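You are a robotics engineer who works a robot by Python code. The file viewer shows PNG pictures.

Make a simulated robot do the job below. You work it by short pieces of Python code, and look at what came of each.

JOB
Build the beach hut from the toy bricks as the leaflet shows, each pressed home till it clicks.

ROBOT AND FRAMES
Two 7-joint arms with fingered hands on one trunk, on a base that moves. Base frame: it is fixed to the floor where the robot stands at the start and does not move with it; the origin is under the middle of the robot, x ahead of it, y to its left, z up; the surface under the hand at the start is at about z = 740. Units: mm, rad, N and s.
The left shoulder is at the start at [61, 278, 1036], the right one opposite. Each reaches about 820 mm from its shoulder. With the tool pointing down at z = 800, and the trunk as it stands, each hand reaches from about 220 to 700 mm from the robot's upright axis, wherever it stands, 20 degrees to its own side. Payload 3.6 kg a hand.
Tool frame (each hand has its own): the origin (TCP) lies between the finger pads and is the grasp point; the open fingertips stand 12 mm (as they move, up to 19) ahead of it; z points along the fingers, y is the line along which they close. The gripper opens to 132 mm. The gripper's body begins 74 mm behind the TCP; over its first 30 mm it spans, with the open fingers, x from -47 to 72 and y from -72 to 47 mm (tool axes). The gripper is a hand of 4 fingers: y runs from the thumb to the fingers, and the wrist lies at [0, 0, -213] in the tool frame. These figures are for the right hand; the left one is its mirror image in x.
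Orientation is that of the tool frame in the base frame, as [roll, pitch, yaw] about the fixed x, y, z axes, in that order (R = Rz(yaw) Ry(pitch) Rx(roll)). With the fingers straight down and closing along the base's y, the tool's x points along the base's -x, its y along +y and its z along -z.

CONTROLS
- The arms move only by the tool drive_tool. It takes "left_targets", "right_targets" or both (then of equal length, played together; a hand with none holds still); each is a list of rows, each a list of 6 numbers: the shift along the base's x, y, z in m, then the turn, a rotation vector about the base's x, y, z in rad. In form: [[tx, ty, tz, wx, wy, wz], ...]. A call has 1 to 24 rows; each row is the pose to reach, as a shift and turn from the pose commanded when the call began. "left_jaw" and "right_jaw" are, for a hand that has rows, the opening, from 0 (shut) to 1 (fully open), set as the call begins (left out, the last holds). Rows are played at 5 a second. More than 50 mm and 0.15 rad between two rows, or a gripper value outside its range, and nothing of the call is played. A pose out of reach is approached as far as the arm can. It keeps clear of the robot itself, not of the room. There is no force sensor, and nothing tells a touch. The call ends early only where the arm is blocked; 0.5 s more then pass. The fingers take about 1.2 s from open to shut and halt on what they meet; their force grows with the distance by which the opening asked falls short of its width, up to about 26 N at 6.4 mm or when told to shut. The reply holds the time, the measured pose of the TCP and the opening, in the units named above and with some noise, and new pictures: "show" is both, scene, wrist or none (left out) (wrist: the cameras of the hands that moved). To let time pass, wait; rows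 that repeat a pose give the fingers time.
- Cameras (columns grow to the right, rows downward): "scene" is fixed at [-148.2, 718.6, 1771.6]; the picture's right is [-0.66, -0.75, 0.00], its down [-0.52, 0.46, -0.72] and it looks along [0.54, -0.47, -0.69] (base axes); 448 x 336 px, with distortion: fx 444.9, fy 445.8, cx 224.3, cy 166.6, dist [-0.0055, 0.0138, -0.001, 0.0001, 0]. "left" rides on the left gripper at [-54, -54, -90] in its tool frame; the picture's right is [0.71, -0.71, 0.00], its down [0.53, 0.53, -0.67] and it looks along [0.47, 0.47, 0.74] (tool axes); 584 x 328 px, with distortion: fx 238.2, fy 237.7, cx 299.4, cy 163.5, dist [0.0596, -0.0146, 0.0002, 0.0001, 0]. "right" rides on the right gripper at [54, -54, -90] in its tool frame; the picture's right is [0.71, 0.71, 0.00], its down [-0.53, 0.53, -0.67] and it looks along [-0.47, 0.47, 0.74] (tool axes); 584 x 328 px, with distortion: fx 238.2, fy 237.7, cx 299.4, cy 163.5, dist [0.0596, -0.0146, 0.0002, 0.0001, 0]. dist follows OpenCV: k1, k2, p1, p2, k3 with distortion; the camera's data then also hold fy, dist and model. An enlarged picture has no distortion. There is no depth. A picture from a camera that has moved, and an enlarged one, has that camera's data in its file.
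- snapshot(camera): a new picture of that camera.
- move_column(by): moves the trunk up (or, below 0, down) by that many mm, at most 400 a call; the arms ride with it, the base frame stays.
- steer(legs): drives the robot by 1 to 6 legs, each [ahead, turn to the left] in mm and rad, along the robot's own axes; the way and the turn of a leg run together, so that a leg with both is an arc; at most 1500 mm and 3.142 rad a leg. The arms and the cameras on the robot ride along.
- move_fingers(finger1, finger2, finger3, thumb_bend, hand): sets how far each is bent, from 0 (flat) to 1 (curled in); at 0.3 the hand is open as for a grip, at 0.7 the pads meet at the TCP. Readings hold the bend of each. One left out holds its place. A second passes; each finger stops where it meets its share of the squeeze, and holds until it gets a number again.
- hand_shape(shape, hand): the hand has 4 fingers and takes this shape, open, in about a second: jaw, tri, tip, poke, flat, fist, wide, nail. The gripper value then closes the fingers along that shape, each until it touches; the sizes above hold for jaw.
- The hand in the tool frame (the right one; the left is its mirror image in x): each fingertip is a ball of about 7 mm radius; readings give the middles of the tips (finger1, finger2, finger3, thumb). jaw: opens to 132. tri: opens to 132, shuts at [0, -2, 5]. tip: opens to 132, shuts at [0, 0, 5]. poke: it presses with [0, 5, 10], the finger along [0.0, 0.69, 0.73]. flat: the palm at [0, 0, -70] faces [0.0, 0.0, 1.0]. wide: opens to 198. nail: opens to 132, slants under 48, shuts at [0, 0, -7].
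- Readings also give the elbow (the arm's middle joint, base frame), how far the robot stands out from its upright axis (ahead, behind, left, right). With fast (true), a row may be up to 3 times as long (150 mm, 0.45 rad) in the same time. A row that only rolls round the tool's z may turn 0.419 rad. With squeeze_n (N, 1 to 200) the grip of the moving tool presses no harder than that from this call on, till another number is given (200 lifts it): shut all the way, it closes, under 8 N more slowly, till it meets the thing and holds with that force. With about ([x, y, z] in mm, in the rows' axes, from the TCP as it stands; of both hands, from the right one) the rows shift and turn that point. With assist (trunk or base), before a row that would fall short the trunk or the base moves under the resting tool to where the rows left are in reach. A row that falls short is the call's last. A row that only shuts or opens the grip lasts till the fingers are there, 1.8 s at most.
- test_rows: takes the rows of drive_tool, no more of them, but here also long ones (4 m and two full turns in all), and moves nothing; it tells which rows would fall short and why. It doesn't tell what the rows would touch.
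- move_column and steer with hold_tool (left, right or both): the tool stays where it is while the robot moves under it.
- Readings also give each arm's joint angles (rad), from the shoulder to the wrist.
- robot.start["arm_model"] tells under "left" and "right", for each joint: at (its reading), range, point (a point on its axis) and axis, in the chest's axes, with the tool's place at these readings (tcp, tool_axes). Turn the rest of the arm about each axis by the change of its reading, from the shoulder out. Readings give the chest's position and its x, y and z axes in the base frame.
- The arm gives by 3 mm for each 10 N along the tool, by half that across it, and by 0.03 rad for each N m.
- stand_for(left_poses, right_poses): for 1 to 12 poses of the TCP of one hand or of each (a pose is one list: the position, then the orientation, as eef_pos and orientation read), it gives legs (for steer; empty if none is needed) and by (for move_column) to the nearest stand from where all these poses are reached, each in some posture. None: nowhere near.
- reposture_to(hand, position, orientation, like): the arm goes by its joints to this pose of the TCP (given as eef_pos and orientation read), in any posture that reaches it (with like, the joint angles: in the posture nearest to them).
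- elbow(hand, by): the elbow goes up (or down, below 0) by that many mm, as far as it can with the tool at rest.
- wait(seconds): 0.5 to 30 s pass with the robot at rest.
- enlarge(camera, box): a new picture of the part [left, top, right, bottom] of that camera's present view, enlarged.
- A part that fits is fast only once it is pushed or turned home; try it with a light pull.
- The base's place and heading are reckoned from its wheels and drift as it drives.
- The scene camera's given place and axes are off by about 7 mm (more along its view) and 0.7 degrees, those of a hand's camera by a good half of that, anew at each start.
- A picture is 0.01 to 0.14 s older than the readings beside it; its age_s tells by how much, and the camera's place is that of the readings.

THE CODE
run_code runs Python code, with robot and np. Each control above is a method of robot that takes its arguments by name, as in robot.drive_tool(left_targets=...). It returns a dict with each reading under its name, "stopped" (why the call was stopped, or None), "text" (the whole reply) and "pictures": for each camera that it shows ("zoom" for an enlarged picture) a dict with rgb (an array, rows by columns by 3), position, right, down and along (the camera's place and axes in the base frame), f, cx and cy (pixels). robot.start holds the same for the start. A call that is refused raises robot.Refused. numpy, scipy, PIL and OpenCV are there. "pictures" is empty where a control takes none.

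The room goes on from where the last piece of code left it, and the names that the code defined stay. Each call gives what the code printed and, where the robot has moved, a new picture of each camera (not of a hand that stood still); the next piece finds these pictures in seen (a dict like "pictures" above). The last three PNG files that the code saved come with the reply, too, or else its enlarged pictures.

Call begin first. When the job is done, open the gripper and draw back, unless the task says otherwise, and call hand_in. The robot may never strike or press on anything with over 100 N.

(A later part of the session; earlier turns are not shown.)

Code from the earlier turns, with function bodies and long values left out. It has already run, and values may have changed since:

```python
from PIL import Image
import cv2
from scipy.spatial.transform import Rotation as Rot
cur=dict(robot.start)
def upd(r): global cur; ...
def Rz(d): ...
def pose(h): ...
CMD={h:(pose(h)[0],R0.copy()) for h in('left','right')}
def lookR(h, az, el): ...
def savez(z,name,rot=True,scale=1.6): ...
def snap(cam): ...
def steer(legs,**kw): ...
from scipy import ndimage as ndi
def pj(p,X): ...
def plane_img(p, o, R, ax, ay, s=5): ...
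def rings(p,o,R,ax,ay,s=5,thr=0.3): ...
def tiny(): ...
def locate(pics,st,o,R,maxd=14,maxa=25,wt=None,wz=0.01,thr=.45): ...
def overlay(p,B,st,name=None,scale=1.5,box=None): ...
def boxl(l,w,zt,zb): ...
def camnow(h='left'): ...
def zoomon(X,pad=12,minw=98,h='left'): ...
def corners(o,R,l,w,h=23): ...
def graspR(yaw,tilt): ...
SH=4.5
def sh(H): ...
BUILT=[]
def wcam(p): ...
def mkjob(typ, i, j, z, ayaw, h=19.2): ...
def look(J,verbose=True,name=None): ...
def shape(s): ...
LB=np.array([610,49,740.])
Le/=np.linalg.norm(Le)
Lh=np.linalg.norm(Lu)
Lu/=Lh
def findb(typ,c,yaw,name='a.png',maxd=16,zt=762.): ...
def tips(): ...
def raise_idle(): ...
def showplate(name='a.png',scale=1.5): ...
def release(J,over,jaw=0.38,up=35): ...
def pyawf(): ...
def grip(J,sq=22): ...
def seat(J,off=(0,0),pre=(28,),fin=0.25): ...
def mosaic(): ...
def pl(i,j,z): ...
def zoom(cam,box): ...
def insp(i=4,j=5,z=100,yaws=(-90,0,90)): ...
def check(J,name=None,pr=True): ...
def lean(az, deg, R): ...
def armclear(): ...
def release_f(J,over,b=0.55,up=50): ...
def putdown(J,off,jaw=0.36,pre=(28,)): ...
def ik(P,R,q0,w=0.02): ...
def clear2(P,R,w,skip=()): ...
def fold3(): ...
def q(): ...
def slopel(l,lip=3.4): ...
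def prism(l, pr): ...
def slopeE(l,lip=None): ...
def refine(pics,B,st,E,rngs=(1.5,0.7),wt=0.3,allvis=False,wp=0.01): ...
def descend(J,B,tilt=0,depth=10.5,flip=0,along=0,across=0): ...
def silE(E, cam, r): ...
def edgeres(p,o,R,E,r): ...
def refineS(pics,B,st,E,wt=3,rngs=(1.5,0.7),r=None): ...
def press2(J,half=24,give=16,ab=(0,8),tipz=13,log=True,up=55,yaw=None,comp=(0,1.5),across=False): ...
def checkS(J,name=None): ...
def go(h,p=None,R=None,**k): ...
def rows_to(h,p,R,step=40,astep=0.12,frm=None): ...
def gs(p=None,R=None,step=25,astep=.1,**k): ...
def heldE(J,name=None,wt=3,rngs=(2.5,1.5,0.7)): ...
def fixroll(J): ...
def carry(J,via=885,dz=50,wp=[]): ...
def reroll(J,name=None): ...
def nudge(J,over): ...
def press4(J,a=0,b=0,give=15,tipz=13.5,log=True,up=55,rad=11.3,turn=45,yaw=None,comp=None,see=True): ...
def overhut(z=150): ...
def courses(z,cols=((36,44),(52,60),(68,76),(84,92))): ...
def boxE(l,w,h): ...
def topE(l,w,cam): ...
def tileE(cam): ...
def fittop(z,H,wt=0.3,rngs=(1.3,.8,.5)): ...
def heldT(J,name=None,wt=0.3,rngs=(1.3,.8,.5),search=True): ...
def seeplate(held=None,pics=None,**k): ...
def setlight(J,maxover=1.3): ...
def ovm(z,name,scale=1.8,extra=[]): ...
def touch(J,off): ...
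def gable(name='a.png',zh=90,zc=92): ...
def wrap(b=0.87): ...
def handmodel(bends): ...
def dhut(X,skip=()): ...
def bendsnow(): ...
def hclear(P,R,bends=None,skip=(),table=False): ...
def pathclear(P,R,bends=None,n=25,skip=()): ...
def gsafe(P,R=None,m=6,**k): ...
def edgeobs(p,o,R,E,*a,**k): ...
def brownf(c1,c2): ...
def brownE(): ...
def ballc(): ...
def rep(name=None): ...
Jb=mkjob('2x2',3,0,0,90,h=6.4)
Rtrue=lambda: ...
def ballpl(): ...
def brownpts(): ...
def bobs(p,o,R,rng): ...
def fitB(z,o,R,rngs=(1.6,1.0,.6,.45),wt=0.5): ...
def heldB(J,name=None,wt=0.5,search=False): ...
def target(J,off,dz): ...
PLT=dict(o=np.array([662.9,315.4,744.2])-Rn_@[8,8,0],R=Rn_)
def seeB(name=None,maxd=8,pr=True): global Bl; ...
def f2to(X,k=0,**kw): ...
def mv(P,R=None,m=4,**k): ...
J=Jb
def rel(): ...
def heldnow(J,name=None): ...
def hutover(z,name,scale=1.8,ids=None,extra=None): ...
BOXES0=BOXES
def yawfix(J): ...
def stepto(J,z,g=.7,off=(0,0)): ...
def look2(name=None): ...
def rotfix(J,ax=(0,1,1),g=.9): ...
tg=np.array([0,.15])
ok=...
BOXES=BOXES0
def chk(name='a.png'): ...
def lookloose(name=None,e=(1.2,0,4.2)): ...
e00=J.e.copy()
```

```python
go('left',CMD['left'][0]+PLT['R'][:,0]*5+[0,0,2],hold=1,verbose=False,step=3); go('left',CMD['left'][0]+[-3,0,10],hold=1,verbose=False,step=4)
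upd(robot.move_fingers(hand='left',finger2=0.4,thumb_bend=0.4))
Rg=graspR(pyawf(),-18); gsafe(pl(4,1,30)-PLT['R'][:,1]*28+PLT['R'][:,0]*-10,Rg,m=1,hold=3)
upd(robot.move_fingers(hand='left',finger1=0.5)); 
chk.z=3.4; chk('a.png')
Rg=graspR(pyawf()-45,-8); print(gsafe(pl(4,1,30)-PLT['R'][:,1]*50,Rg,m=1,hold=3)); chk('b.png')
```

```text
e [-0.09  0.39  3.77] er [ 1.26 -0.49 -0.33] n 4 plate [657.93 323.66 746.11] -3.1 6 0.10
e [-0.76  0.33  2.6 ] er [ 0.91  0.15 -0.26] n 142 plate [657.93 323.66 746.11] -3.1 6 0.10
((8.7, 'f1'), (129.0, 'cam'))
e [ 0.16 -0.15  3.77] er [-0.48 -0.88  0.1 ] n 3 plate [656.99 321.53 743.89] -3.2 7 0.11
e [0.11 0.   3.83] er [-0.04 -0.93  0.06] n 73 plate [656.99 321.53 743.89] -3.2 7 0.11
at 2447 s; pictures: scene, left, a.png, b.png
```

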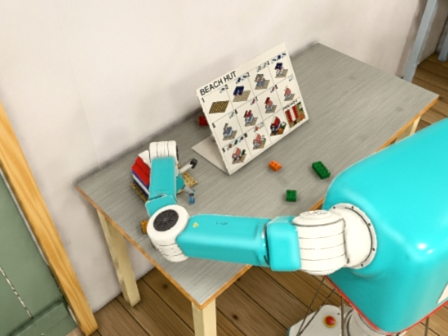

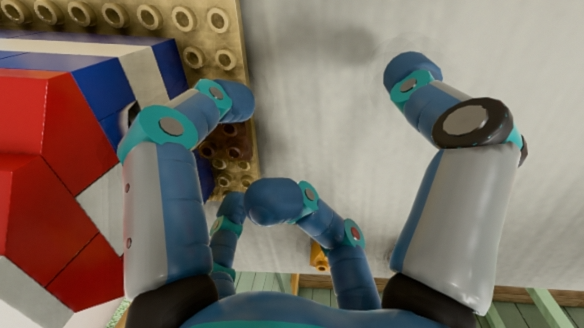

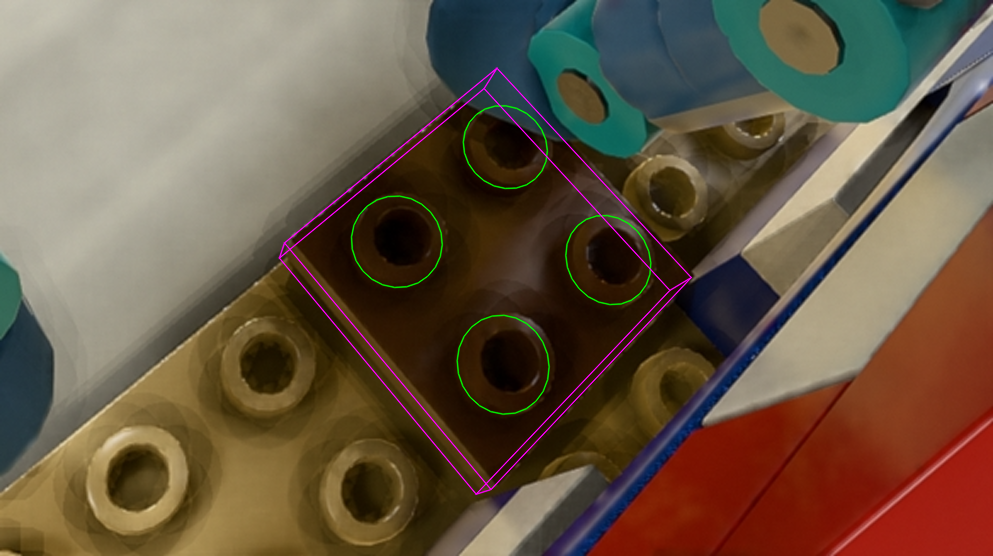

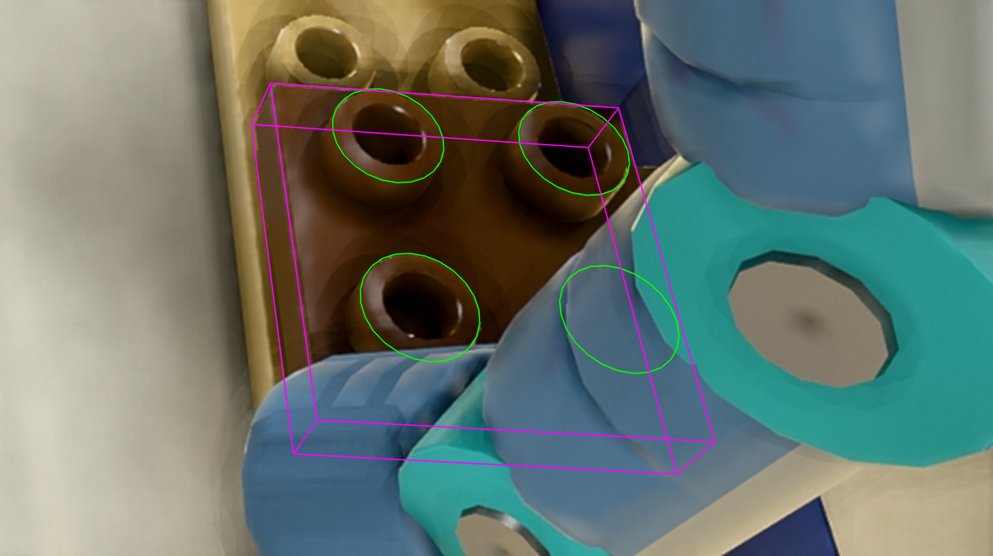

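```python
gsafe(CMD['left'][0]+[-15,0,10],m=1); wrap(); upd(robot.drive_tool(left_targets=[[0]*6],squeeze_n=200))
for i in range(3): upd(robot.move_fingers(hand='left',finger2=0.69,thumb_bend=0.69,finger1=.87))
tips()
def pressL(a,give=8,th=35,z0=27,comp=(0,0)):
    Rg=graspR(pyawf(),-th); mid=lambda:sum(ballpl())/2
    gsafe(PLT['o']+PLT['R']@[64,16+a-6,z0+8]-Rg@[0,0,5],Rg,m=1,step=12,hold=2)
    BX=[[240,40,420,141],[330,0,500,96],[420,0,584,92]]
    sp=lambda: seeplate(held=(PLT['o']+PLT['R']@(J.ol+[0,0,4]),PLT['R']@J.Rl,32,32,11),pics=[wcam(zoom('left',b)) for b in BX])
    for i in range(4):
        sp(); d=np.array([64,16+a,z0])-mid()
        if np.abs(d).max()<.7 and i: break
        c=hclear(pose('left')[0]+PLT['R']@d,pose('left')[1]); assert c[0][0]>1,c
        go('left',CMD['left'][0]+PLT['R']@d*(.8 if i else 1),hold=2,verbose=False,step=4)
    print('start',ballpl(),c); zoff=pose('left')[0][2]-CMD['left'][0][2]; g=0; xy0=CMD['left'][0][:2].copy()
    for i in range(14):
        go('left',np.r_[xy0+np.array(comp)*max(g,0)/10,CMD['left'][0][2]-min(1.5,give-g+.2)],hold=2,verbose=False,step=1.5); g=pose('left')[0][2]-CMD['left'][0][2]-zoff; sp()
        print('give %.1f'%g,mid(),PLT['o'],np.array(cur['left_fingertips'])[[1,3]].ravel())
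        if g>give-.5: break
    savez(zoom('left',[230,90,390,180]),'b.png',scale=1.4)
    go('left',np.r_[xy0,CMD['left'][0][2]+g+1],step=2,verbose=False); go('left',CMD['left'][0]+[-1,0,9],step=4,verbose=False)
pressL(-1.5)
upd(robot.move_fingers(hand='left',finger2=0.4,thumb_bend=0.4)); upd(robot.move_fingers(hand='left',finger2=0.4,thumb_bend=0.4))
gsafe(pl(4,1,30)-PLT['R'][:,1]*32+PLT['R'][:,0]*-10,graspR(pyawf(),-18),m=1,hold=3); chk.z=0.5; chk('a.png')
```

```text
w 45.6 [0.85, 0.4, 1.0, 0.42] [[10.3, 0.4, -14.9], [0.3, 56.3, 4.8], [-16.9, -0.2, -39.1], [0.2, -57.1, 4.4]]
w 7.8 [0.85, 0.69, 1.0, 0.7] [[10.3, 0.4, -14.9], [0.5, 8.4, 6.2], [-16.9, -0.2, -39.1], [-0.4, -6.1, 3.5]]
start [array([56.46, 14.7 , 25.25]), array([70.96, 13.95, 27.99])] ((5.1, 'f1'), (128.5, 'cam'))
give -2.6 [62.99 14.39 24.65] [659.34 321.64 742.08] [ 0.5  8.4  6.2 -0.4 -6.1  3.5]
give -1.0 [62.65 14.59 23.95] [658.91 322.63 742.93] [ 0.5  8.4  6.2 -0.4 -6.1  3.5]
give -0.3 [63.05 14.08 23.53] [658.05 322.44 743.18] [ 0.2  7.7  4.9 -0.4 -6.1  3.5]
give 0.6 [61.62 13.24 24.92] [658.43 322.03 743.09] [ 0.   8.9  4.4 -0.9 -3.1 -0.1]
give 0.5 [60.92 12.37 23.18] [659.09 322.38 743.46] [ 0.3  9.8  3.8  0.3 -3.3 -1. ]
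give 1.8 [61.42 13.54 21.9 ] [658.51 322.43 743.71] [-0.2 11.2  3.9 -0.4 -3.4  1.6]
give 1.4 [64.09 13.29 20.58] [657.05 322.42 743.7 ] [ 0.1  7.7  4.1  0.1 -3.6 -0.4]
give 3.9 [62.36 12.95 21.18] [657.55 323.   743.57] [ 0.4  7.5  4.4 -0.5 -2.9  0.8]
give 4.1 [65.01 14.39 18.92] [658.61 323.41 743.95] [-0.7  4.   4.1  0.5 -7.   2.7]
give 3.4 [66.37 14.18 18.63] [658.44 324.88 742.54] [ 0.2  7.7  3.8 -0.5 -3.5  1.7]
give 6.1 [65.4  13.71 19.28] [659.51 323.67 743.83] [-0.3  7.3  3.4  0.  -4.4  0.3]
give 7.9 [66.07 14.34 18.62] [659.47 323.79 743.97] [-0.3  7.3  3.4 -0.3 -4.5  2.7]
e [0.19 0.   0.45] er [-0.06 -0.26 -0.05] n 4 plate [658.34 329.2  743.51] -4.0 7 0.08
e [-0.87  0.33 -1.25] er [ 1.36  1.31 -0.17] n 153 plate [658.34 329.2  743.51] -4.0 7 0.08
at 2480 s; pictures: scene, left, b.png, a.png
```

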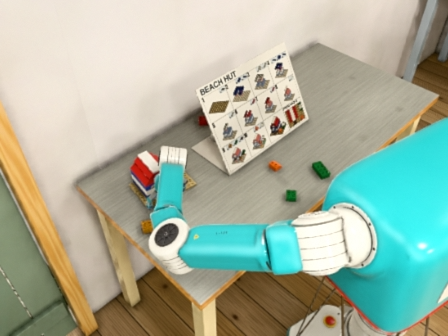

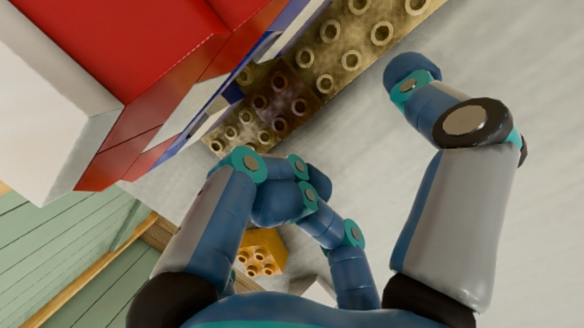

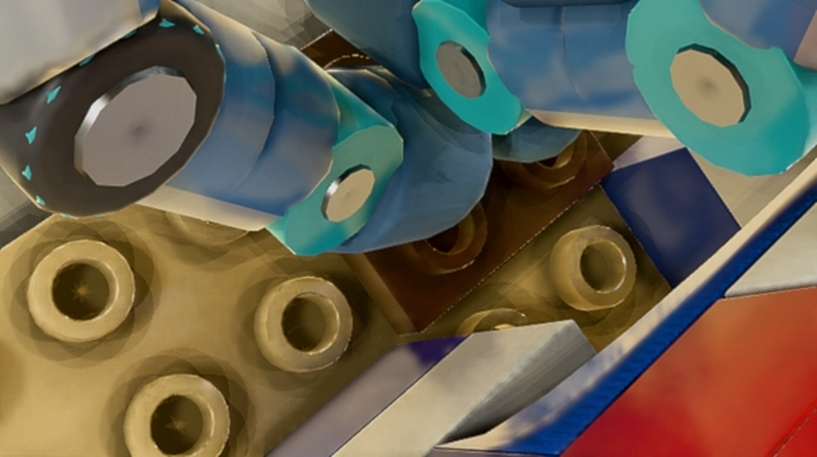

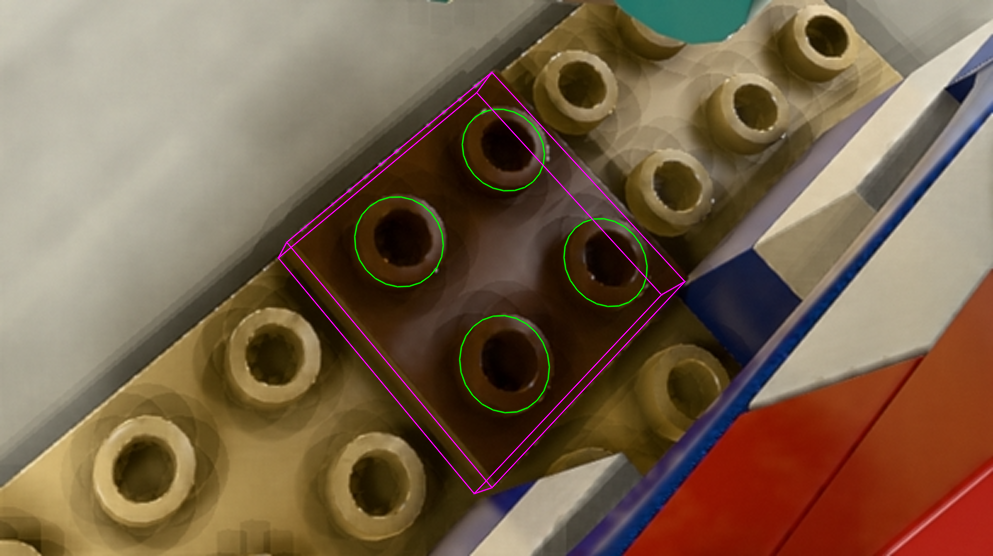

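```python
gsafe(CMD['left'][0]+[-70,-10,50],m=1)
upd(robot.move_fingers(hand='left',finger1=0.5)); upd(robot.move_fingers(hand='left',finger1=0.3)); shape('jaw'); go('left',jaw=0.5,hold=2,verbose=False); tips()
R=lean(pyawf(),18,graspR(pyawf()-135,0)); Pv=pl(4,0,32)-PLT['R'][:,1]*48
print(gsafe(Pv+[-30,0,50],graspR(pyawf()-70,-8))); print(gsafe(Pv+[-20,0,30],R)); print(gsafe(Pv,R,hold=3)); q()
seeplate(pics=mosaic()); print(PLT['o'],pyawf(),PLT['n'],PLT['R'].T@(camnow()['position']-PLT['o']))
z=wcam(zoomon(np.array([pl(2.6,0,-5),pl(5.4,2,11)]),pad=2)); im=(255*(z['rgb']/255.)**.6).astype('u1'); Image.fromarray(cv2.resize(im,None,fx=2,fy=2,interpolation=cv2.INTER_CUBIC)[::-1,::-1]).save('a.png')
```

```text
w 65.7 [0.5, 0.5, 0.5, 0.5] [[-39.4, 0.4, 5.1], [-0.3, 39.2, 4.8], [38.6, 0.0, 5.6], [0.1, -40.3, 4.9]]
((52.4, 'f2'), (164.6, 'cam'))
((48.1, 'f2'), (174.9, 'f1'))
((40.4, 'f3'), (169.2, 'f2'))
q [1.061, 1.07, -1.251, 1.571, -1.99, 1.087, -3.018] [342.9, 467.4, 1064.1]
[658.23 327.5  745.47] -4.155334636580189 21 [  63.2  -151.8    90.31]
at 2497 s; pictures: scene, left, a.png
```

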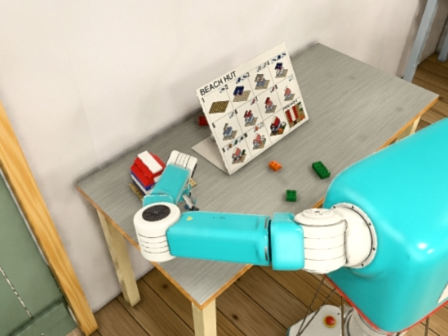

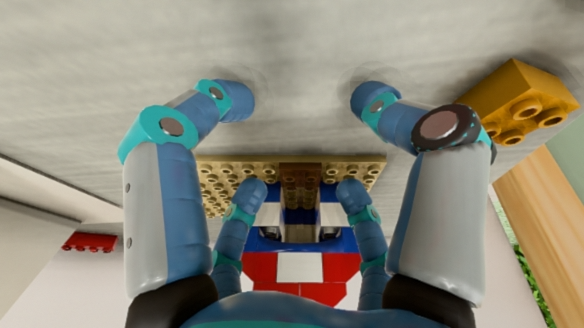

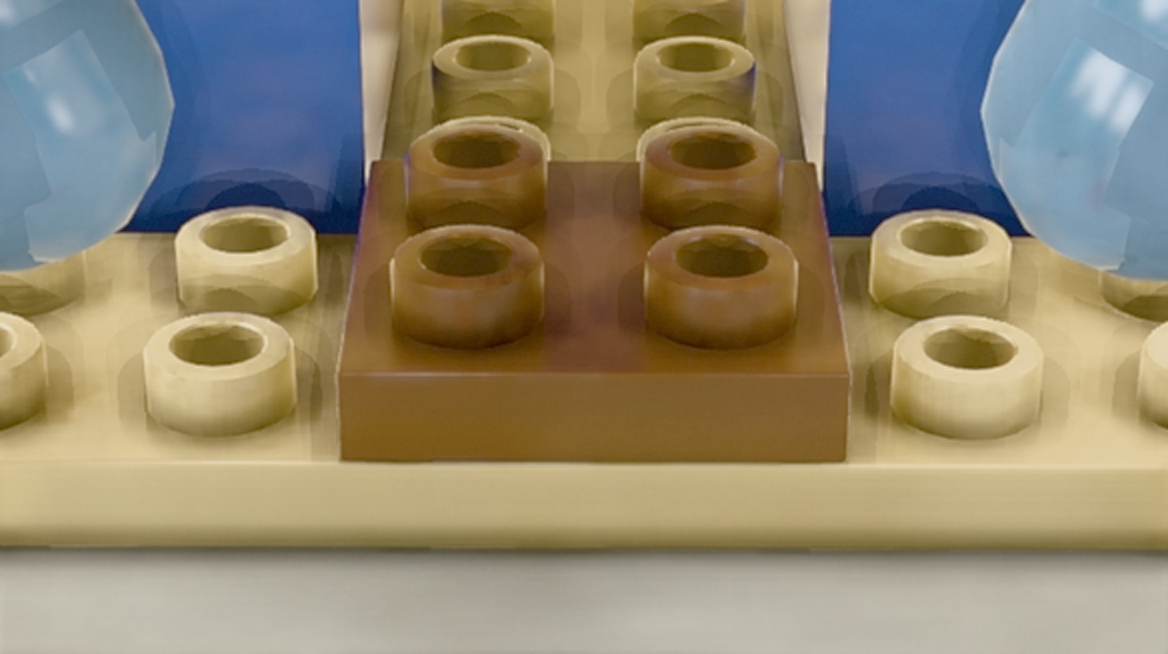

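```python
def studdz(z,S):
    cam=PLT['R'].T@(z['position']-PLT['o']); res_=[]
    for s in S:
        s=np.array(s,float); out,_,_=rings(z,PLT['o']+PLT['R']@s,PLT['R'],(-9,9),(-9,9),thr=.25)
        if len(out)==0: res_.append(np.nan); continue
        d=out[np.argmin(np.hypot(out[:,0],out[:,1])-out[:,2])]; v=s-cam; h=v[:2]/np.linalg.norm(v[:2]); res_.append(float((d[:2]@h)*(-v[2])/np.linalg.norm(v[:2])))
    return np.round(res_,2)
for k in range(2):
    z=wcam(zoomon(np.array([pl(2,0,0),pl(6,2,11)]),pad=2))
    print(studdz(z,[(56,8,10.9),(72,8,10.9),(56,24,10.9),(72,24,10.9)]),studdz(z,[(40,8,4.5),(88,8,4.5),(40,24,4.5),(88,24,4.5)]))
tiny()
```

```text
[0.04 0.05 0.46 0.44] [0.05 0.04 0.04 0.03]
[0.04 0.05 0.46 0.43] [0.05 0.04 0.04 0.03]
at 2497 s; pictures: a.png
```

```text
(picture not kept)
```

```python
gsafe(CMD['left'][0]+[-30,0,60],graspR(pyawf()-100,-5)); gsafe(CMD['left'][0],graspR(pyawf(),-25))
shape('tip'); go('left',jaw=0.45,hold=1,verbose=False); wrap()
for i in range(3): upd(robot.move_fingers(hand='left',finger2=0.68,thumb_bend=0.68,finger1=.87))
tips()
print(hclear(pl(4,1,20)+PLT['R'][:,1]*6-graspR(pyawf(),-42)@[0,0,5],graspR(pyawf(),-42)))
pressL(6,give=9,th=42,z0=25)
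upd(robot.move_fingers(hand='left',finger2=0.4,thumb_bend=0.4))
def frontview(i=4,zh=32,d=48,ln=18):
    R=lean(pyawf(),ln,graspR(pyawf()-135,0)); Pv=pl(i,0,zh)-PLT['R'][:,1]*d
    gsafe(Pv+[-30,0,50],graspR(pyawf()-70,-8)); gsafe(Pv+[-20,0,30],R); gsafe(Pv,R,hold=3); seeplate(pics=mosaic()); print(PLT['o'],pyawf(),PLT['n'])
gsafe(CMD['left'][0]+[-75,-10,50],graspR(pyawf(),-25),m=1)
upd(robot.move_fingers(hand='left',finger1=0.5)); upd(robot.move_fingers(hand='left',finger1=0.3)); shape('jaw'); go('left',jaw=0.55,hold=2,verbose=False)
frontview()
z=wcam(zoomon(np.array([pl(2,0,0),pl(6,2,11)]),pad=2))
print(studdz(z,[(56,8,10.9),(72,8,10.9),(56,24,10.9),(72,24,10.9)]),studdz(z,[(40,8,4.5),(88,8,4.5),(40,24,4.5),(88,24,4.5)])); savez(z,'a.png',scale=2)
```

```text
w 27.7 [0.85, 0.52, 1.0, 0.52] [[9.6, -0.4, -15.5], [0.6, 36.9, 5.2], [-17.2, -0.2, -39.2], [-0.5, -36.1, 5.9]]
w 8.3 [0.85, 0.68, 1.0, 0.7] [[9.6, -0.4, -15.5], [-0.5, 9.8, 4.7], [-17.2, -0.2, -39.2], [0.5, -8.7, 4.4]]
((3.8, 'f2'), (135.8, 'cam'))
start [array([54.46, 22.27, 24.92]), array([72.96, 21.26, 24.46])] ((3.3, 'f1'), (136.0, 'cam'))
give 0.6 [63.81 22.13 23.76] [659.46 329.92 743.09] [-0.5  9.8  4.7  0.5 -8.7  4.4]
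give 0.8 [63.42 21.98 22.15] [659.72 327.98 742.68] [-0.4 10.5  5.9  0.5 -8.7  4.4]
give 2.1 [62.03 20.56 23.7 ] [659.75 328.12 743.06] [-0.6 10.1  5.  -0.2 -5.9  0.9]
give 2.0 [61.23 19.41 23.31] [659.01 328.92 742.13] [ 0.  10.8  4.   1.  -3.6 -0.7]
give 3.3 [63.83 20.42 21.78] [660.01 327.58 743.51] [ 0.2  9.8  3.6 -0.2 -6.1  0.8]
give 6.7 [65.05 20.81 22.49] [659.11 329.04 744.57] [-0.2  7.2  4.3 -0.2 -5.7  1.2]
give 8.1 [63.99 20.49 23.48] [659.73 328.41 744.44] [ 0.   9.   4.  -0.1 -3.6 -1.8]
give 7.0 [64.13 21.52 23.2 ] [658.79 328.26 741.9 ] [-0.5  8.6  4.1 -0.6 -5.5  0.4]
give 8.3 [64.58 21.66 22.7 ] [658.89 328.43 742.51] [-0.5  8.6  4.1 -0.6 -5.5  0.4]
give 9.1 [63.14 20.83 23.13] [659.04 328.25 742.07] [-0.5  8.6  4.1  0.3 -3.9 -1.3]
[658.94 328.77 744.6 ] -4.0597711310774605 21
[0.07 0.08 0.34 0.31] [0.07 0.05 0.06 0.03]
at 2557 s; pictures: scene, left, b.png, a.png
```

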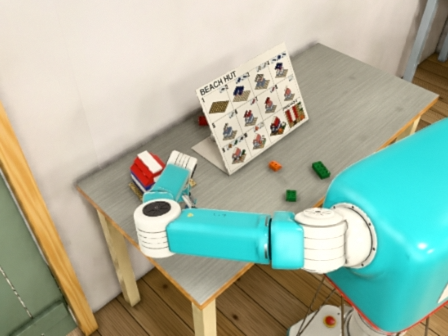

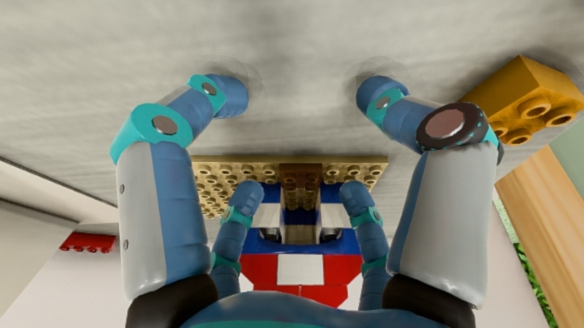

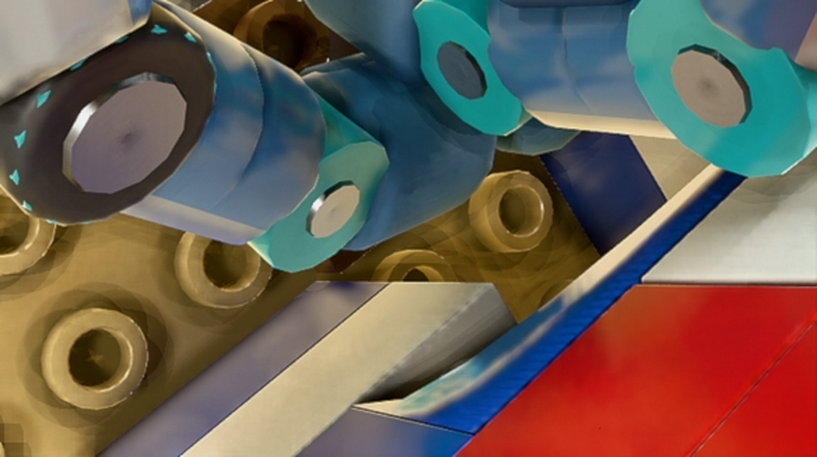

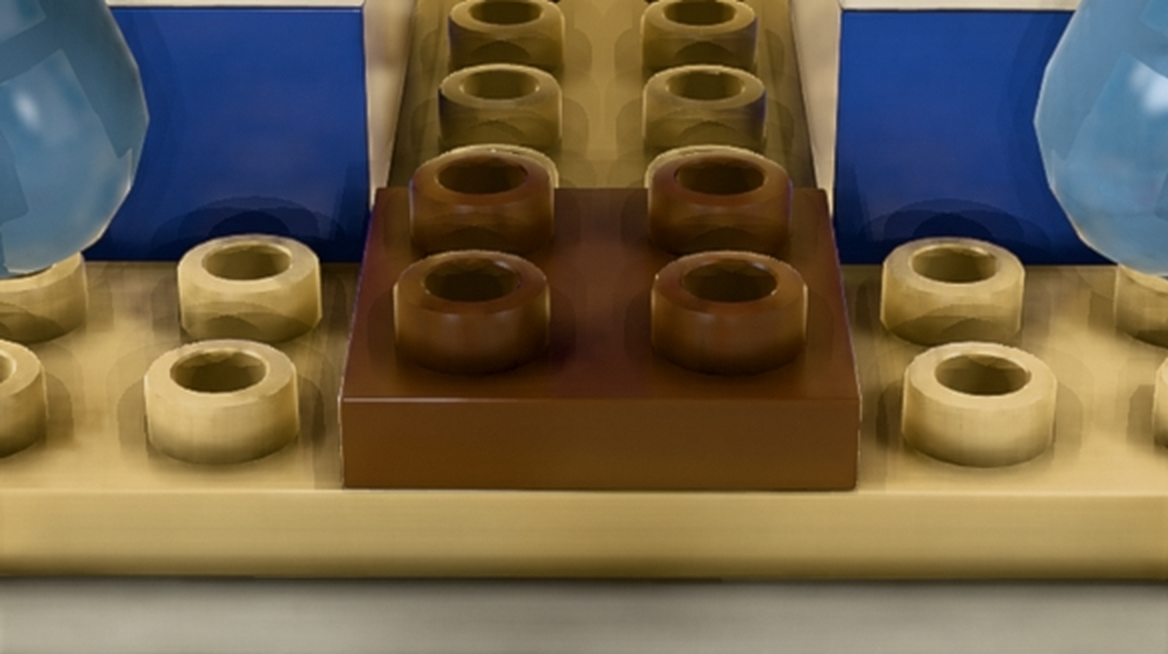

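```python
def edgez(z,xs,y,z0,rng=1.5):
    # height at which the edge lying over the line (xs,y) shows up
    zs=np.arange(z0-rng,z0+rng,.02); X=np.array([[[x,y,h] for h in zs] for x in xs]); uv=pj(z,PLT['o']+X@PLT['R'].T).astype('f4')
    I=cv2.remap(z['rgb'].astype('f4'),uv[...,0],uv[...,1],cv2.INTER_CUBIC).mean(0); g=np.linalg.norm(np.gradient(ndi.gaussian_filter1d(I,3,axis=0),axis=0),axis=1); j=g.argmax(); w=np.clip(g-.6*g[j],0,None)*(np.abs(np.arange(len(g))-j)<15)
    return round(float(w@zs/w.sum()-z0),2),round(float(g[j]*50),0)
for k in range(2):
    z=wcam(zoomon(np.array([pl(2,0,0),pl(6,2,11)]),pad=2))
    print('back top',edgez(z,np.arange(62,66,.5),31.8,6.3),'| wall foot',edgez(z,np.arange(30,34,.5),32.1,0.05),edgez(z,np.arange(94,98,.5),32.1,0.05),'| front foot',edgez(z,np.arange(52,76,1),0.1,0.05),'| front top',edgez(z,np.arange(52,76,1),0.2,6.3), '| blue top',edgez(z,np.arange(36,44,1),32.1,19.1))
tiny()
```

```text
back top (0.43, 301.0) | wall foot (0.73, 337.0) (0.67, 390.0) | front foot (0.55, 567.0) | front top (0.68, 183.0) | blue top (1.22, 2100.0)
back top (0.43, 271.0) | wall foot (0.73, 305.0) (0.67, 351.0) | front foot (0.55, 511.0) | front top (0.68, 165.0) | blue top (1.22, 1876.0)
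at 2557 s; pictures: a.png
```

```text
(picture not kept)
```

```python
if not any(b is Jb.rec for b in BUILT): BUILT.append(Jb.rec)
print(len(BUILT),pose('left')[0],cur['left_shape'],BOXES)
gsafe(CMD['left'][0]+[-30,0,70],graspR(pyawf()-90,0)); gsafe([550,330,860],graspR(0,0))
shape('tip'); go('left',jaw=0.4,hold=2,squeeze_n=200,verbose=False); raise_idle(); tips()
print(gsafe([575,370,850],graspR(65,0))); print(gsafe([601,370,805],graspR(65,0),hold=3)); q()
Ba=findb('2x2',(601,370),65,maxd=10)
```

```text
17 [607.9 268.7 772.2] jaw [[140, 0, 420, 157], [140, 130, 420, 287], [330, 0, 500, 96]]
w 92.3 [0.0, 0.54, 0.0, 0.53] [[-100.1, -0.5, -14.1], [-0.3, 32.6, 5.1], [99.1, -0.1, -11.5], [0.4, -34.0, 4.8]]
((53.7, 'f1'), (222.6, 'cam'))
((48.7, 'th'), (206.1, 'cam'))
q [1.094, 1.126, -1.176, 1.241, -1.611, 1.353, 0.056] [338.9, 476.0, 1081.4]
2x2 [599.81 370.6  760.06] yaw 65.2 n 4 0.01
at 2576 s; pictures: scene, left, a.png
```

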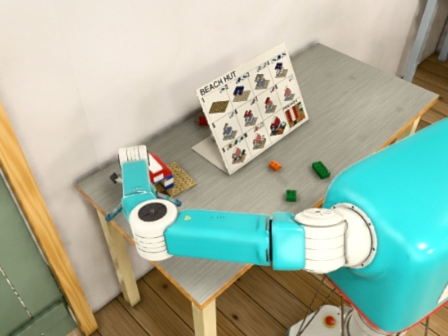

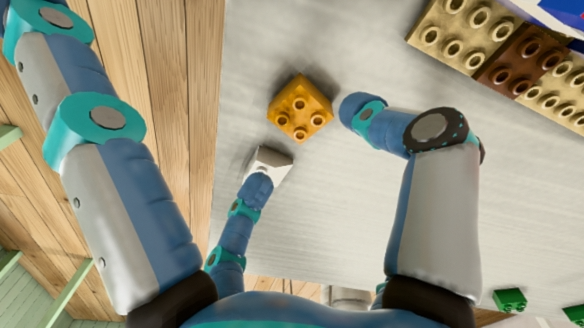

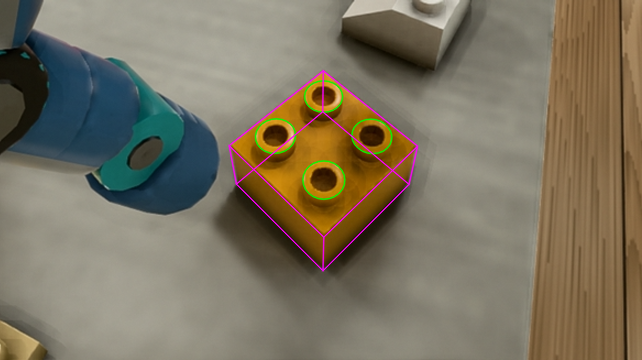

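```python
J=mkjob('2x2',8,0,0,90); Ja=J
descend(J,Ba); grip(J)
bn=[.08,.58,.08,.58]
mv(CMD['left'][0]+[0,0,45],step=12); mv([540,290,805],step=16)
t1,Rg=target(J,(0,-125),35); mv(t1,Rg,step=16,astep=.07); sh(heldnow(J))
t2,Rg=target(J,(2,0),28); mv(t2,Rg,step=14,hold=2); q(); tips()
look(J,name='a.png'); print(hclear(*target(J,(0,0),3),bn)); showplate('b.png')
```

```text
o [-0.33  0.74 -5.25] rot [-0.07  0.03  0.07] rms 0.005 n 4
w 28.8 [0.14, 0.63, 0.14, 0.61] [[-88.0, 0.4, -3.8], [-0.3, 19.4, 5.1], [87.7, 0.2, -3.0], [0.1, -18.7, 3.5]]
w 87.1 [0.0, 0.63, 0.05, 0.61] [[-98.5, -0.5, -11.8], [-0.3, 19.4, 5.1], [97.0, 0.5, -10.8], [0.1, -18.7, 3.5]]
o [-0.43  0.27 -6.64] rot [0.63 0.13 0.03] rms 0.004 n 4
((51.1, 'th'), (208.3, 'cam'))
((53.6, 'th'), (195.5, 'f3'))
((43.4, 'f1'), (99.1, 'cam'))
o [-0.33  0.25 -6.61] rot [ 0.95  0.25 -0.38] rms 0.006 n 4
((8.9, 'f2'), (41.3, 'cam'))
q [1.335, 0.553, -1.279, 0.695, -1.649, 1.384, -1.1] [405.5, 297.2, 1060.5]
w 87.1 [0.0, 0.63, 0.05, 0.61] [[-98.5, -0.5, -11.8], [-0.3, 19.4, 5.1], [97.0, 0.5, -10.8], [0.1, -18.7, 3.5]]
e [ 2.86 -0.32 28.66] er [-0.01  0.19 -0.14] | hand [-0.23  0.36 -6.39] 4 0.00 | plate [659.18 328.09 744.23] 21 0.06 | give [ 1.96 -0.52 -1.11]
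((9.0, 'f2'), (49.0, 'cam'))
at 2597 s; pictures: scene, left, a.png, b.png
```

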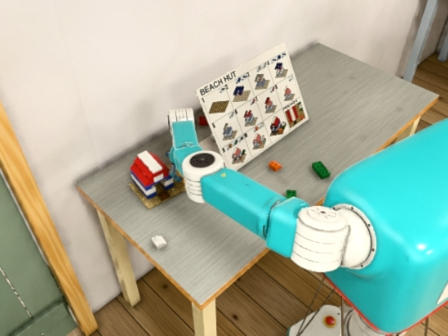

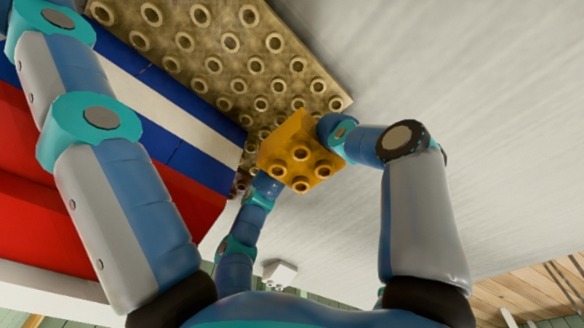

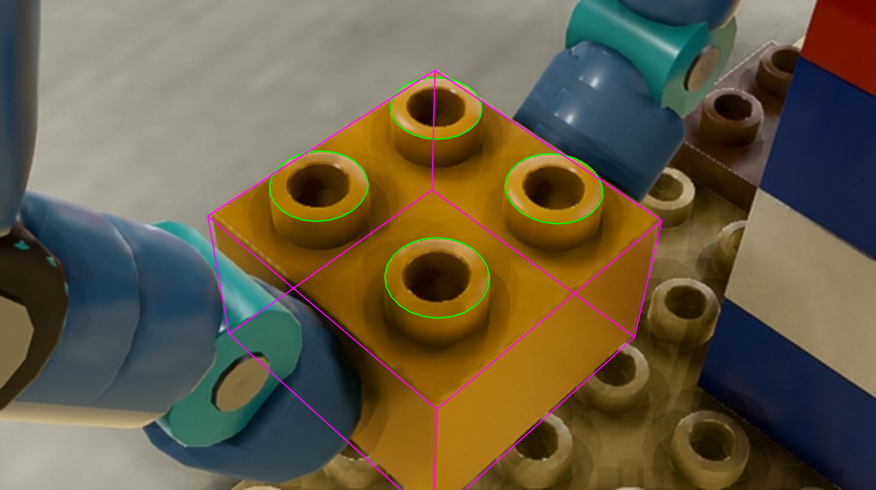

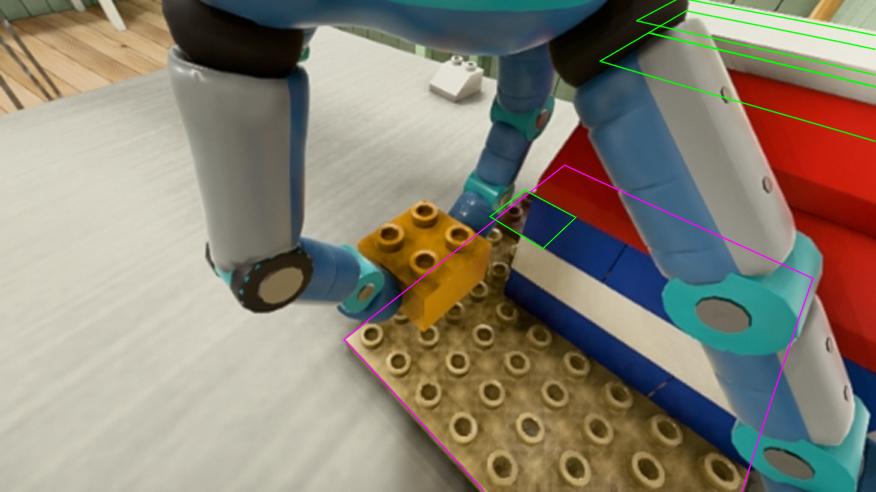

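```python
ok,over=seat(J,pre=(20,)); ok,over=nudge(J,over); print(ok,over,hclear(*pose('left'),[.05,.54,.05,.54]))
if ok:
    release(J,over,jaw=0.36,up=28); raise_idle(); print(check(J,'a.png'))
else: heldnow(J,'a.png')
```

```text
above [0.39 0.16 6.84] [-0.17  0.33 -0.19] hand [-0.14  0.44 -6.24]
seated e [-0.04 -0.19  3.19] er [-0.54  0.17  0.04] over 4.3 hand z -7.2
True 4.341546845106073 ((7.0, 'f2'), (50.2, 'cam'))
placed e [-0.07 -0.03  2.86] er [-0.49  0.45  0.  ] n 4 h [2.87 3.13 2.6  2.85] plate [659.26 329.68 744.38] 23 0.06
(array([-0.07, -0.03,  2.86]), array([-0.49,  0.45,  0.  ]))
at 2608 s; pictures: scene, a.png
```

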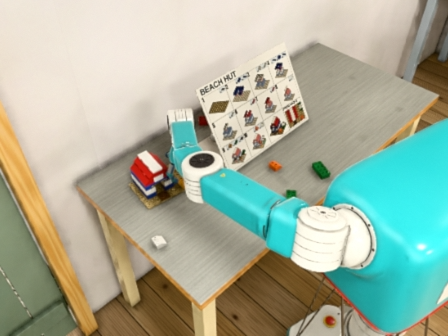

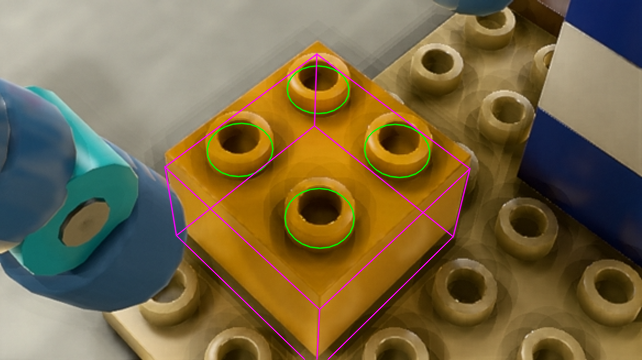

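```python
def jawat(P,rad):
    if P is not None: gsafe(P,m=3)
    if cur['left_shape']!='jaw': shape('jaw')
    go('left',jaw=max(0,(2*rad-13)/132),hold=3,squeeze_n=200,verbose=False)
def pressV(J,a=0,b=0,give=12,tipz=13.5,yaw=0,comp=(-0.5,1.5),up=22,R=None,log=True):
    Rp=graspR(pyawf()+yaw,0) if R is None else R
    at=lambda: PLT['o']+PLT['R']@(J.ol+J.Rl@[a,b,0])
    gsafe(at()+[0,0,tipz+25],Rp,m=2,step=18); gsafe(at()+[0,0,tipz+9],Rp,m=2,step=10,hold=3)
    for i in range(4):
        seeplate(held=(PLT['o']+PLT['R']@(J.ol+[0,0,3]),PLT['R']@J.Rl,J.l,J.w,J.top)); c=at()+[0,0,tipz]; e=c+[0,0,8]-pose('left')[0]
        if np.abs(e[:2]).max()<0.6 or i==3: break
        go('left',CMD['left'][0]+e*0.85,hold=2,verbose=False)
    print('clear at the bottom',hclear(c,Rp)); assert min(hclear(c,Rp))[0]>1
    zoff=pose('left')[0][2]-CMD['left'][0][2]; L=[]; xy0=CMD['left'][0][:2].copy(); g=0; comp=np.array(comp)
    while g<give-0.6 and CMD['left'][0][2]+zoff>c[2]-give-6:
        d=min(2.5,give-g); go('left',np.r_[xy0+comp*max(0,g+(d if g>1 else 0))/15,CMD['left'][0][2]-d],verbose=False,hold=1,step=1.5)
        P=pose('left')[0]; g=P[2]-CMD['left'][0][2]-zoff; L.append((round(float(P[2]-c[2]),1),round(float(g),1)))
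        if P[2]-c[2]<-6: print('slipped?'); break
    go('left',hold=2,verbose=False); P=pose('left')[0]
    if log: print('press',(a,b),L,'drift',(P-c)[:2])
    go('left',np.r_[xy0,P[2]-zoff+1],step=2.0,verbose=False); go('left',np.r_[xy0,at()[2]+tipz+up],step=10,verbose=False,hold=2)
jawat(pl(9.5,1,75)-PLT['R'][:,1]*75,9.5); tips()
pressV(J)
gsafe(pl(9.5,1,75)-PLT['R'][:,1]*70,m=3); go('left',jaw=0.6,hold=2,verbose=False)
frontview(i=9,zh=36,d=50)
z=wcam(zoomon(np.array([pl(7,0,-5),pl(11,2,24)]),pad=2)); savez(z,'a.png',scale=2)
print(studdz(z,[(136,8,23.7),(152,8,23.7),(136,24,23.7),(152,24,23.7)]),studdz(z,[(120,8,4.5),(168,8,4.5),(120,24,4.5),(168,24,4.5)]))
```

```text
w 5.9 [0.69, 0.68, 0.69, 0.68] [[-7.6, 0.4, 5.7], [0.4, 10.3, 5.4], [7.9, 0.3, 5.1], [1.0, -10.0, 5.0]]
clear at the bottom ((7.2, 'f2'), (47.6, 'cam'))
press (0, 0) [(5.3, 0.4), (3.7, 1.3), (3.5, 3.6), (3.6, 6.2), (1.6, 6.7), (1.1, 8.7), (0.6, 10.7), (0.3, 11.7)] drift [1.08 0.85]
[660.54 328.11 744.54] -4.141444924272891 36
[0.11 0.12 0.1  0.1 ] [0.04 0.06 0.07 0.07]
at 2642 s; pictures: scene, left, a.png
```

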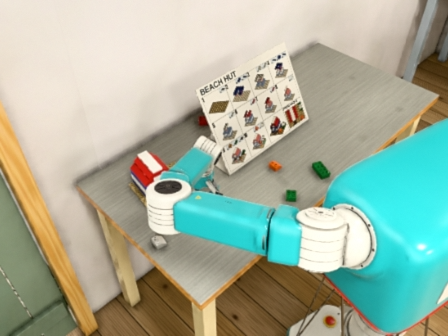

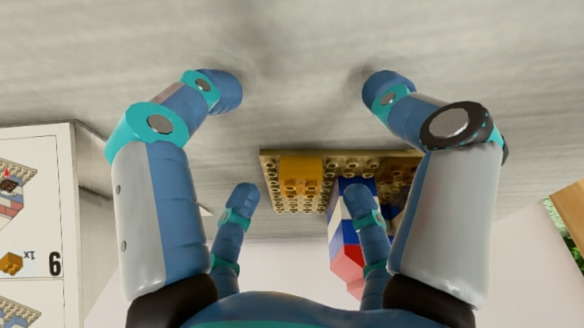

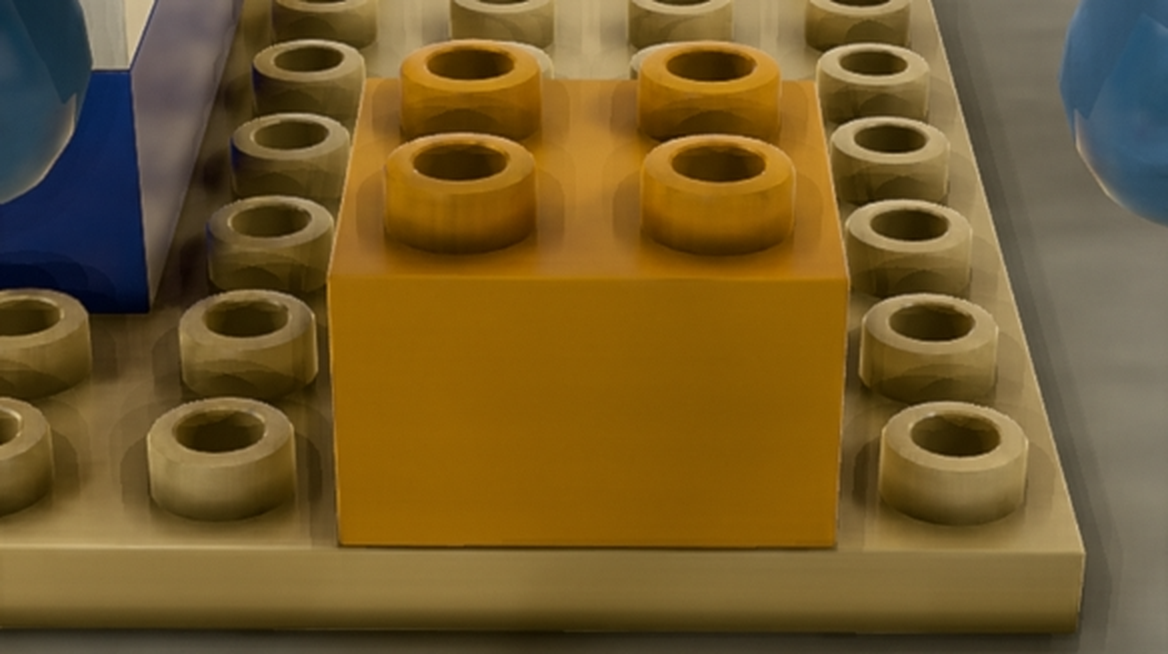

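```python
BUILT.append(Ja.rec); skipA=(len(BUILT)-1,)
gsafe(CMD['left'][0]+[-40,20,60],graspR(pyawf()-80,-4)); gsafe(pl(9,1,70)-PLT['R'][:,1]*130,graspR(pyawf(),0))
shape('tip'); go('left',jaw=0.38,hold=2,verbose=False); raise_idle(); tips()
gsafe(pl(9,1,62),m=3,hold=2); seeplate(); Rg=graspR(pyawf(),0)
gsafe(pl(9,1,42),Rg,m=2,hold=2,step=10); seeplate()
for z_ in (30,19.5):
    d=pl(9,1,z_)-pose('left')[0]; go('left',CMD['left'][0]+d,hold=2,step=6,verbose=False); seeplate(); print(PLT['R'].T@(pose('left')[0]-PLT['o']))
d=pl(9,1,19.5)-pose('left')[0]; go('left',CMD['left'][0]+d*.7,hold=2,verbose=False)
go('left',jaw=0.0,squeeze_n=16,verbose=False); raise_idle(); tips(); seeplate(); print(PLT['o'],pyawf())
o1=np.array([629,316,PLT['o'][2]]); R1=Rz(-90+0.5)
for n in range(6):
    f=1/(6-n); tg=o1+R1@[144,16,0]; d=(tg-pl(9,1,0))*f; d[2]=0; dR=Rz((0.5-pyawf())*f)
    go('left',CMD['left'][0]+d,dR@CMD['left'][1],step=3,hold=2,verbose=False)
    a0=pl(9,1,0); PLT=dict(o=a0+d+dR@(PLT['o']-a0),R=dR@PLT['R']); seeplate(); print(PLT['o'],'%.1f'%pyawf(),PLT['n'],PLT['R'].T@(pose('left')[0]-PLT['o']))
go('left',jaw=0.38,squeeze_n=200,hold=2,verbose=False); raise_idle(); go('left',CMD['left'][0]+[0,0,45],step=10,hold=2,verbose=False); seeplate(); showplate(); print(PLT['o'],pyawf())
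```

```text
w 89.8 [0.0, 0.55, 0.0, 0.55] [[-98.2, 0.0, -11.5], [-0.5, 30.9, 5.0], [99.6, 0.3, -12.7], [0.3, -32.1, 5.2]]
[144.41  16.49  29.53]
[144.44  15.5   20.  ]
w 79.2 [0.09, 0.62, 0.09, 0.61] [[-91.5, -0.2, -5.5], [-0.1, 20.4, 3.9], [91.6, -0.7, -4.9], [-0.5, -18.6, 4.5]]
[660.   329.59 746.22] -4.58947935480359
[657.46 328.45 744.36] -4.2 21 [145.15  16.25  18.89]
[650.74 324.53 744.44] -3.5 21 [145.09  16.3   18.9 ]
[645.39 324.2  744.63] -2.6 21 [145.08  16.27  18.91]
[640.65 319.14 745.11] -1.5 21 [145.13  16.25  18.94]
[635.86 319.02 745.2 ] -1.1 21 [145.09  16.28  18.92]
[627.39 314.98 745.84] 1.1 21 [145.12  16.18  18.87]
[626.17 315.32 743.8 ] 1.2319429984867278
at 2675 s; pictures: scene, left, a.png
```

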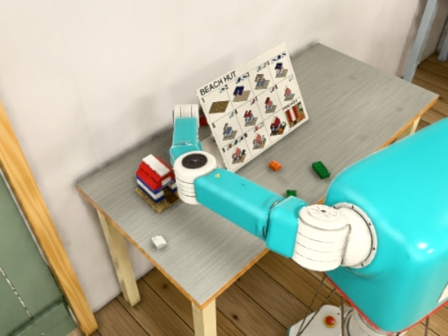

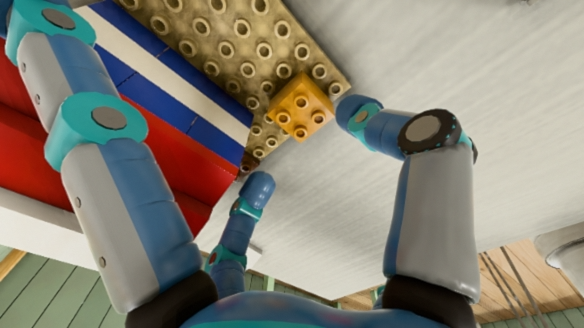

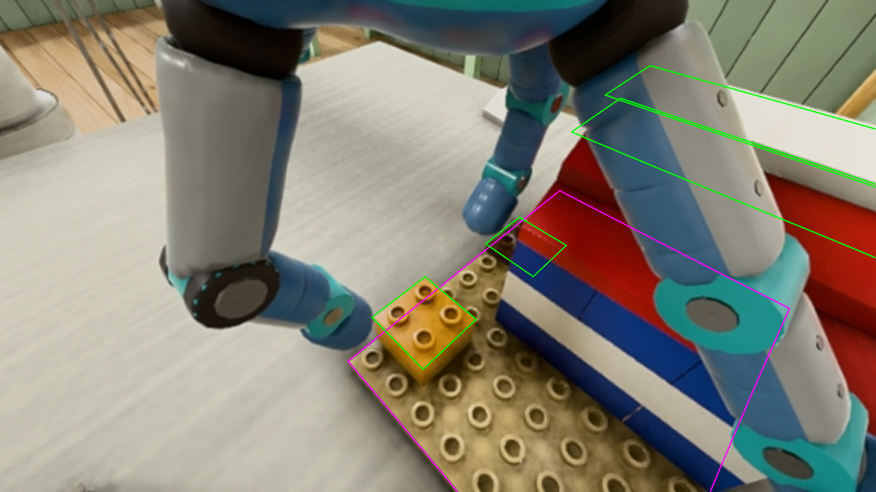

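```python
gsafe([560,170,850],m=3); gsafe([400,100,900],graspR(-60,0)); go('left',jaw=0.8,hold=1,verbose=False)
steer([[88,0]]); q()
print(LB,Le,Lu,Lh)
for yw,zz_ in((-105,760),(-105,830),(75,760)):
    t=robot.test_rows(left_targets=rows_to('left',[425,-188,zz_],graspR(yw,0),step=100,astep=0.3))['text']; print(yw,zz_,t[:250].split('\n')[0])
```

```text
base [92.1, 2.5, -0.158] []
q [1.395, 0.883, -1.236, 2.089, -1.597, 1.548, -0.977] [481.8, 377.8, 1120.5]
[610.  49. 740.] [ 0.06 -1.    0.  ] [0.5  0.03 0.87] 300.31065582160085
-105 760 every row is in reach
-105 830 every row is in reach
75 760 every row is in reach
at 2684 s; pictures: scene, right, left
```

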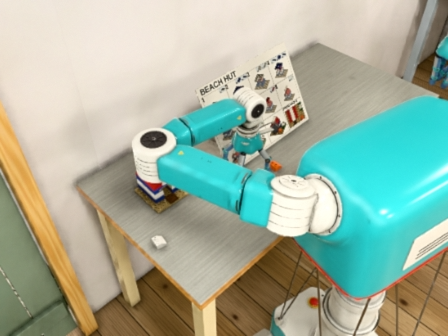

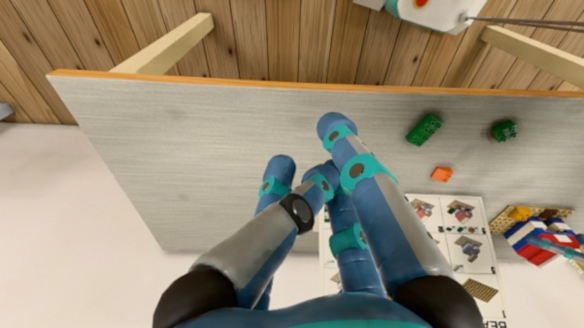

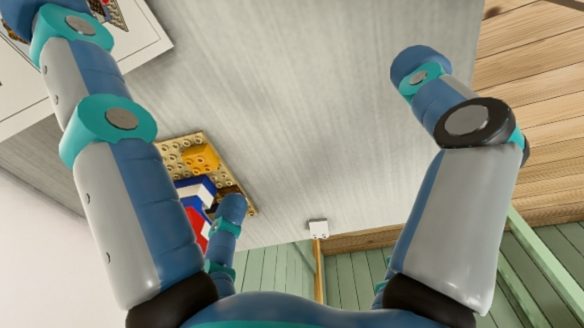

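```python
R=lookR('left',0,42); print(gsafe([470,-60,850],R,hold=3)); q()
v=wcam(snap('left'))
for nm,u0,u1 in(('a.png',0,112),('b.png',102,215),('c.png',205,422)):
    X=np.array([LB+Le*u+Lu*w for u in(u0,u1) for w in(0,100)]); z=wcam(zoomon(X,pad=2))
    im,valid=plane_img(z,LB+Lu*100,np.c_[Le,-Lu,np.cross(Le,-Lu)],(u0,u1),(0,100),s=8 if u1-u0<150 else 5); Image.fromarray(np.clip(im*valid[...,None],0,255).astype('u1')).save(nm)
```

```text
((150.7, 'f2'), (120.8, 'f2'))
q [1.51, 0.4, -1.401, 1.787, -1.773, 1.477, -2.07] [497.2, 221.1, 1101.2]
at 2689 s; pictures: scene, left, a.png, b.png, c.png
```

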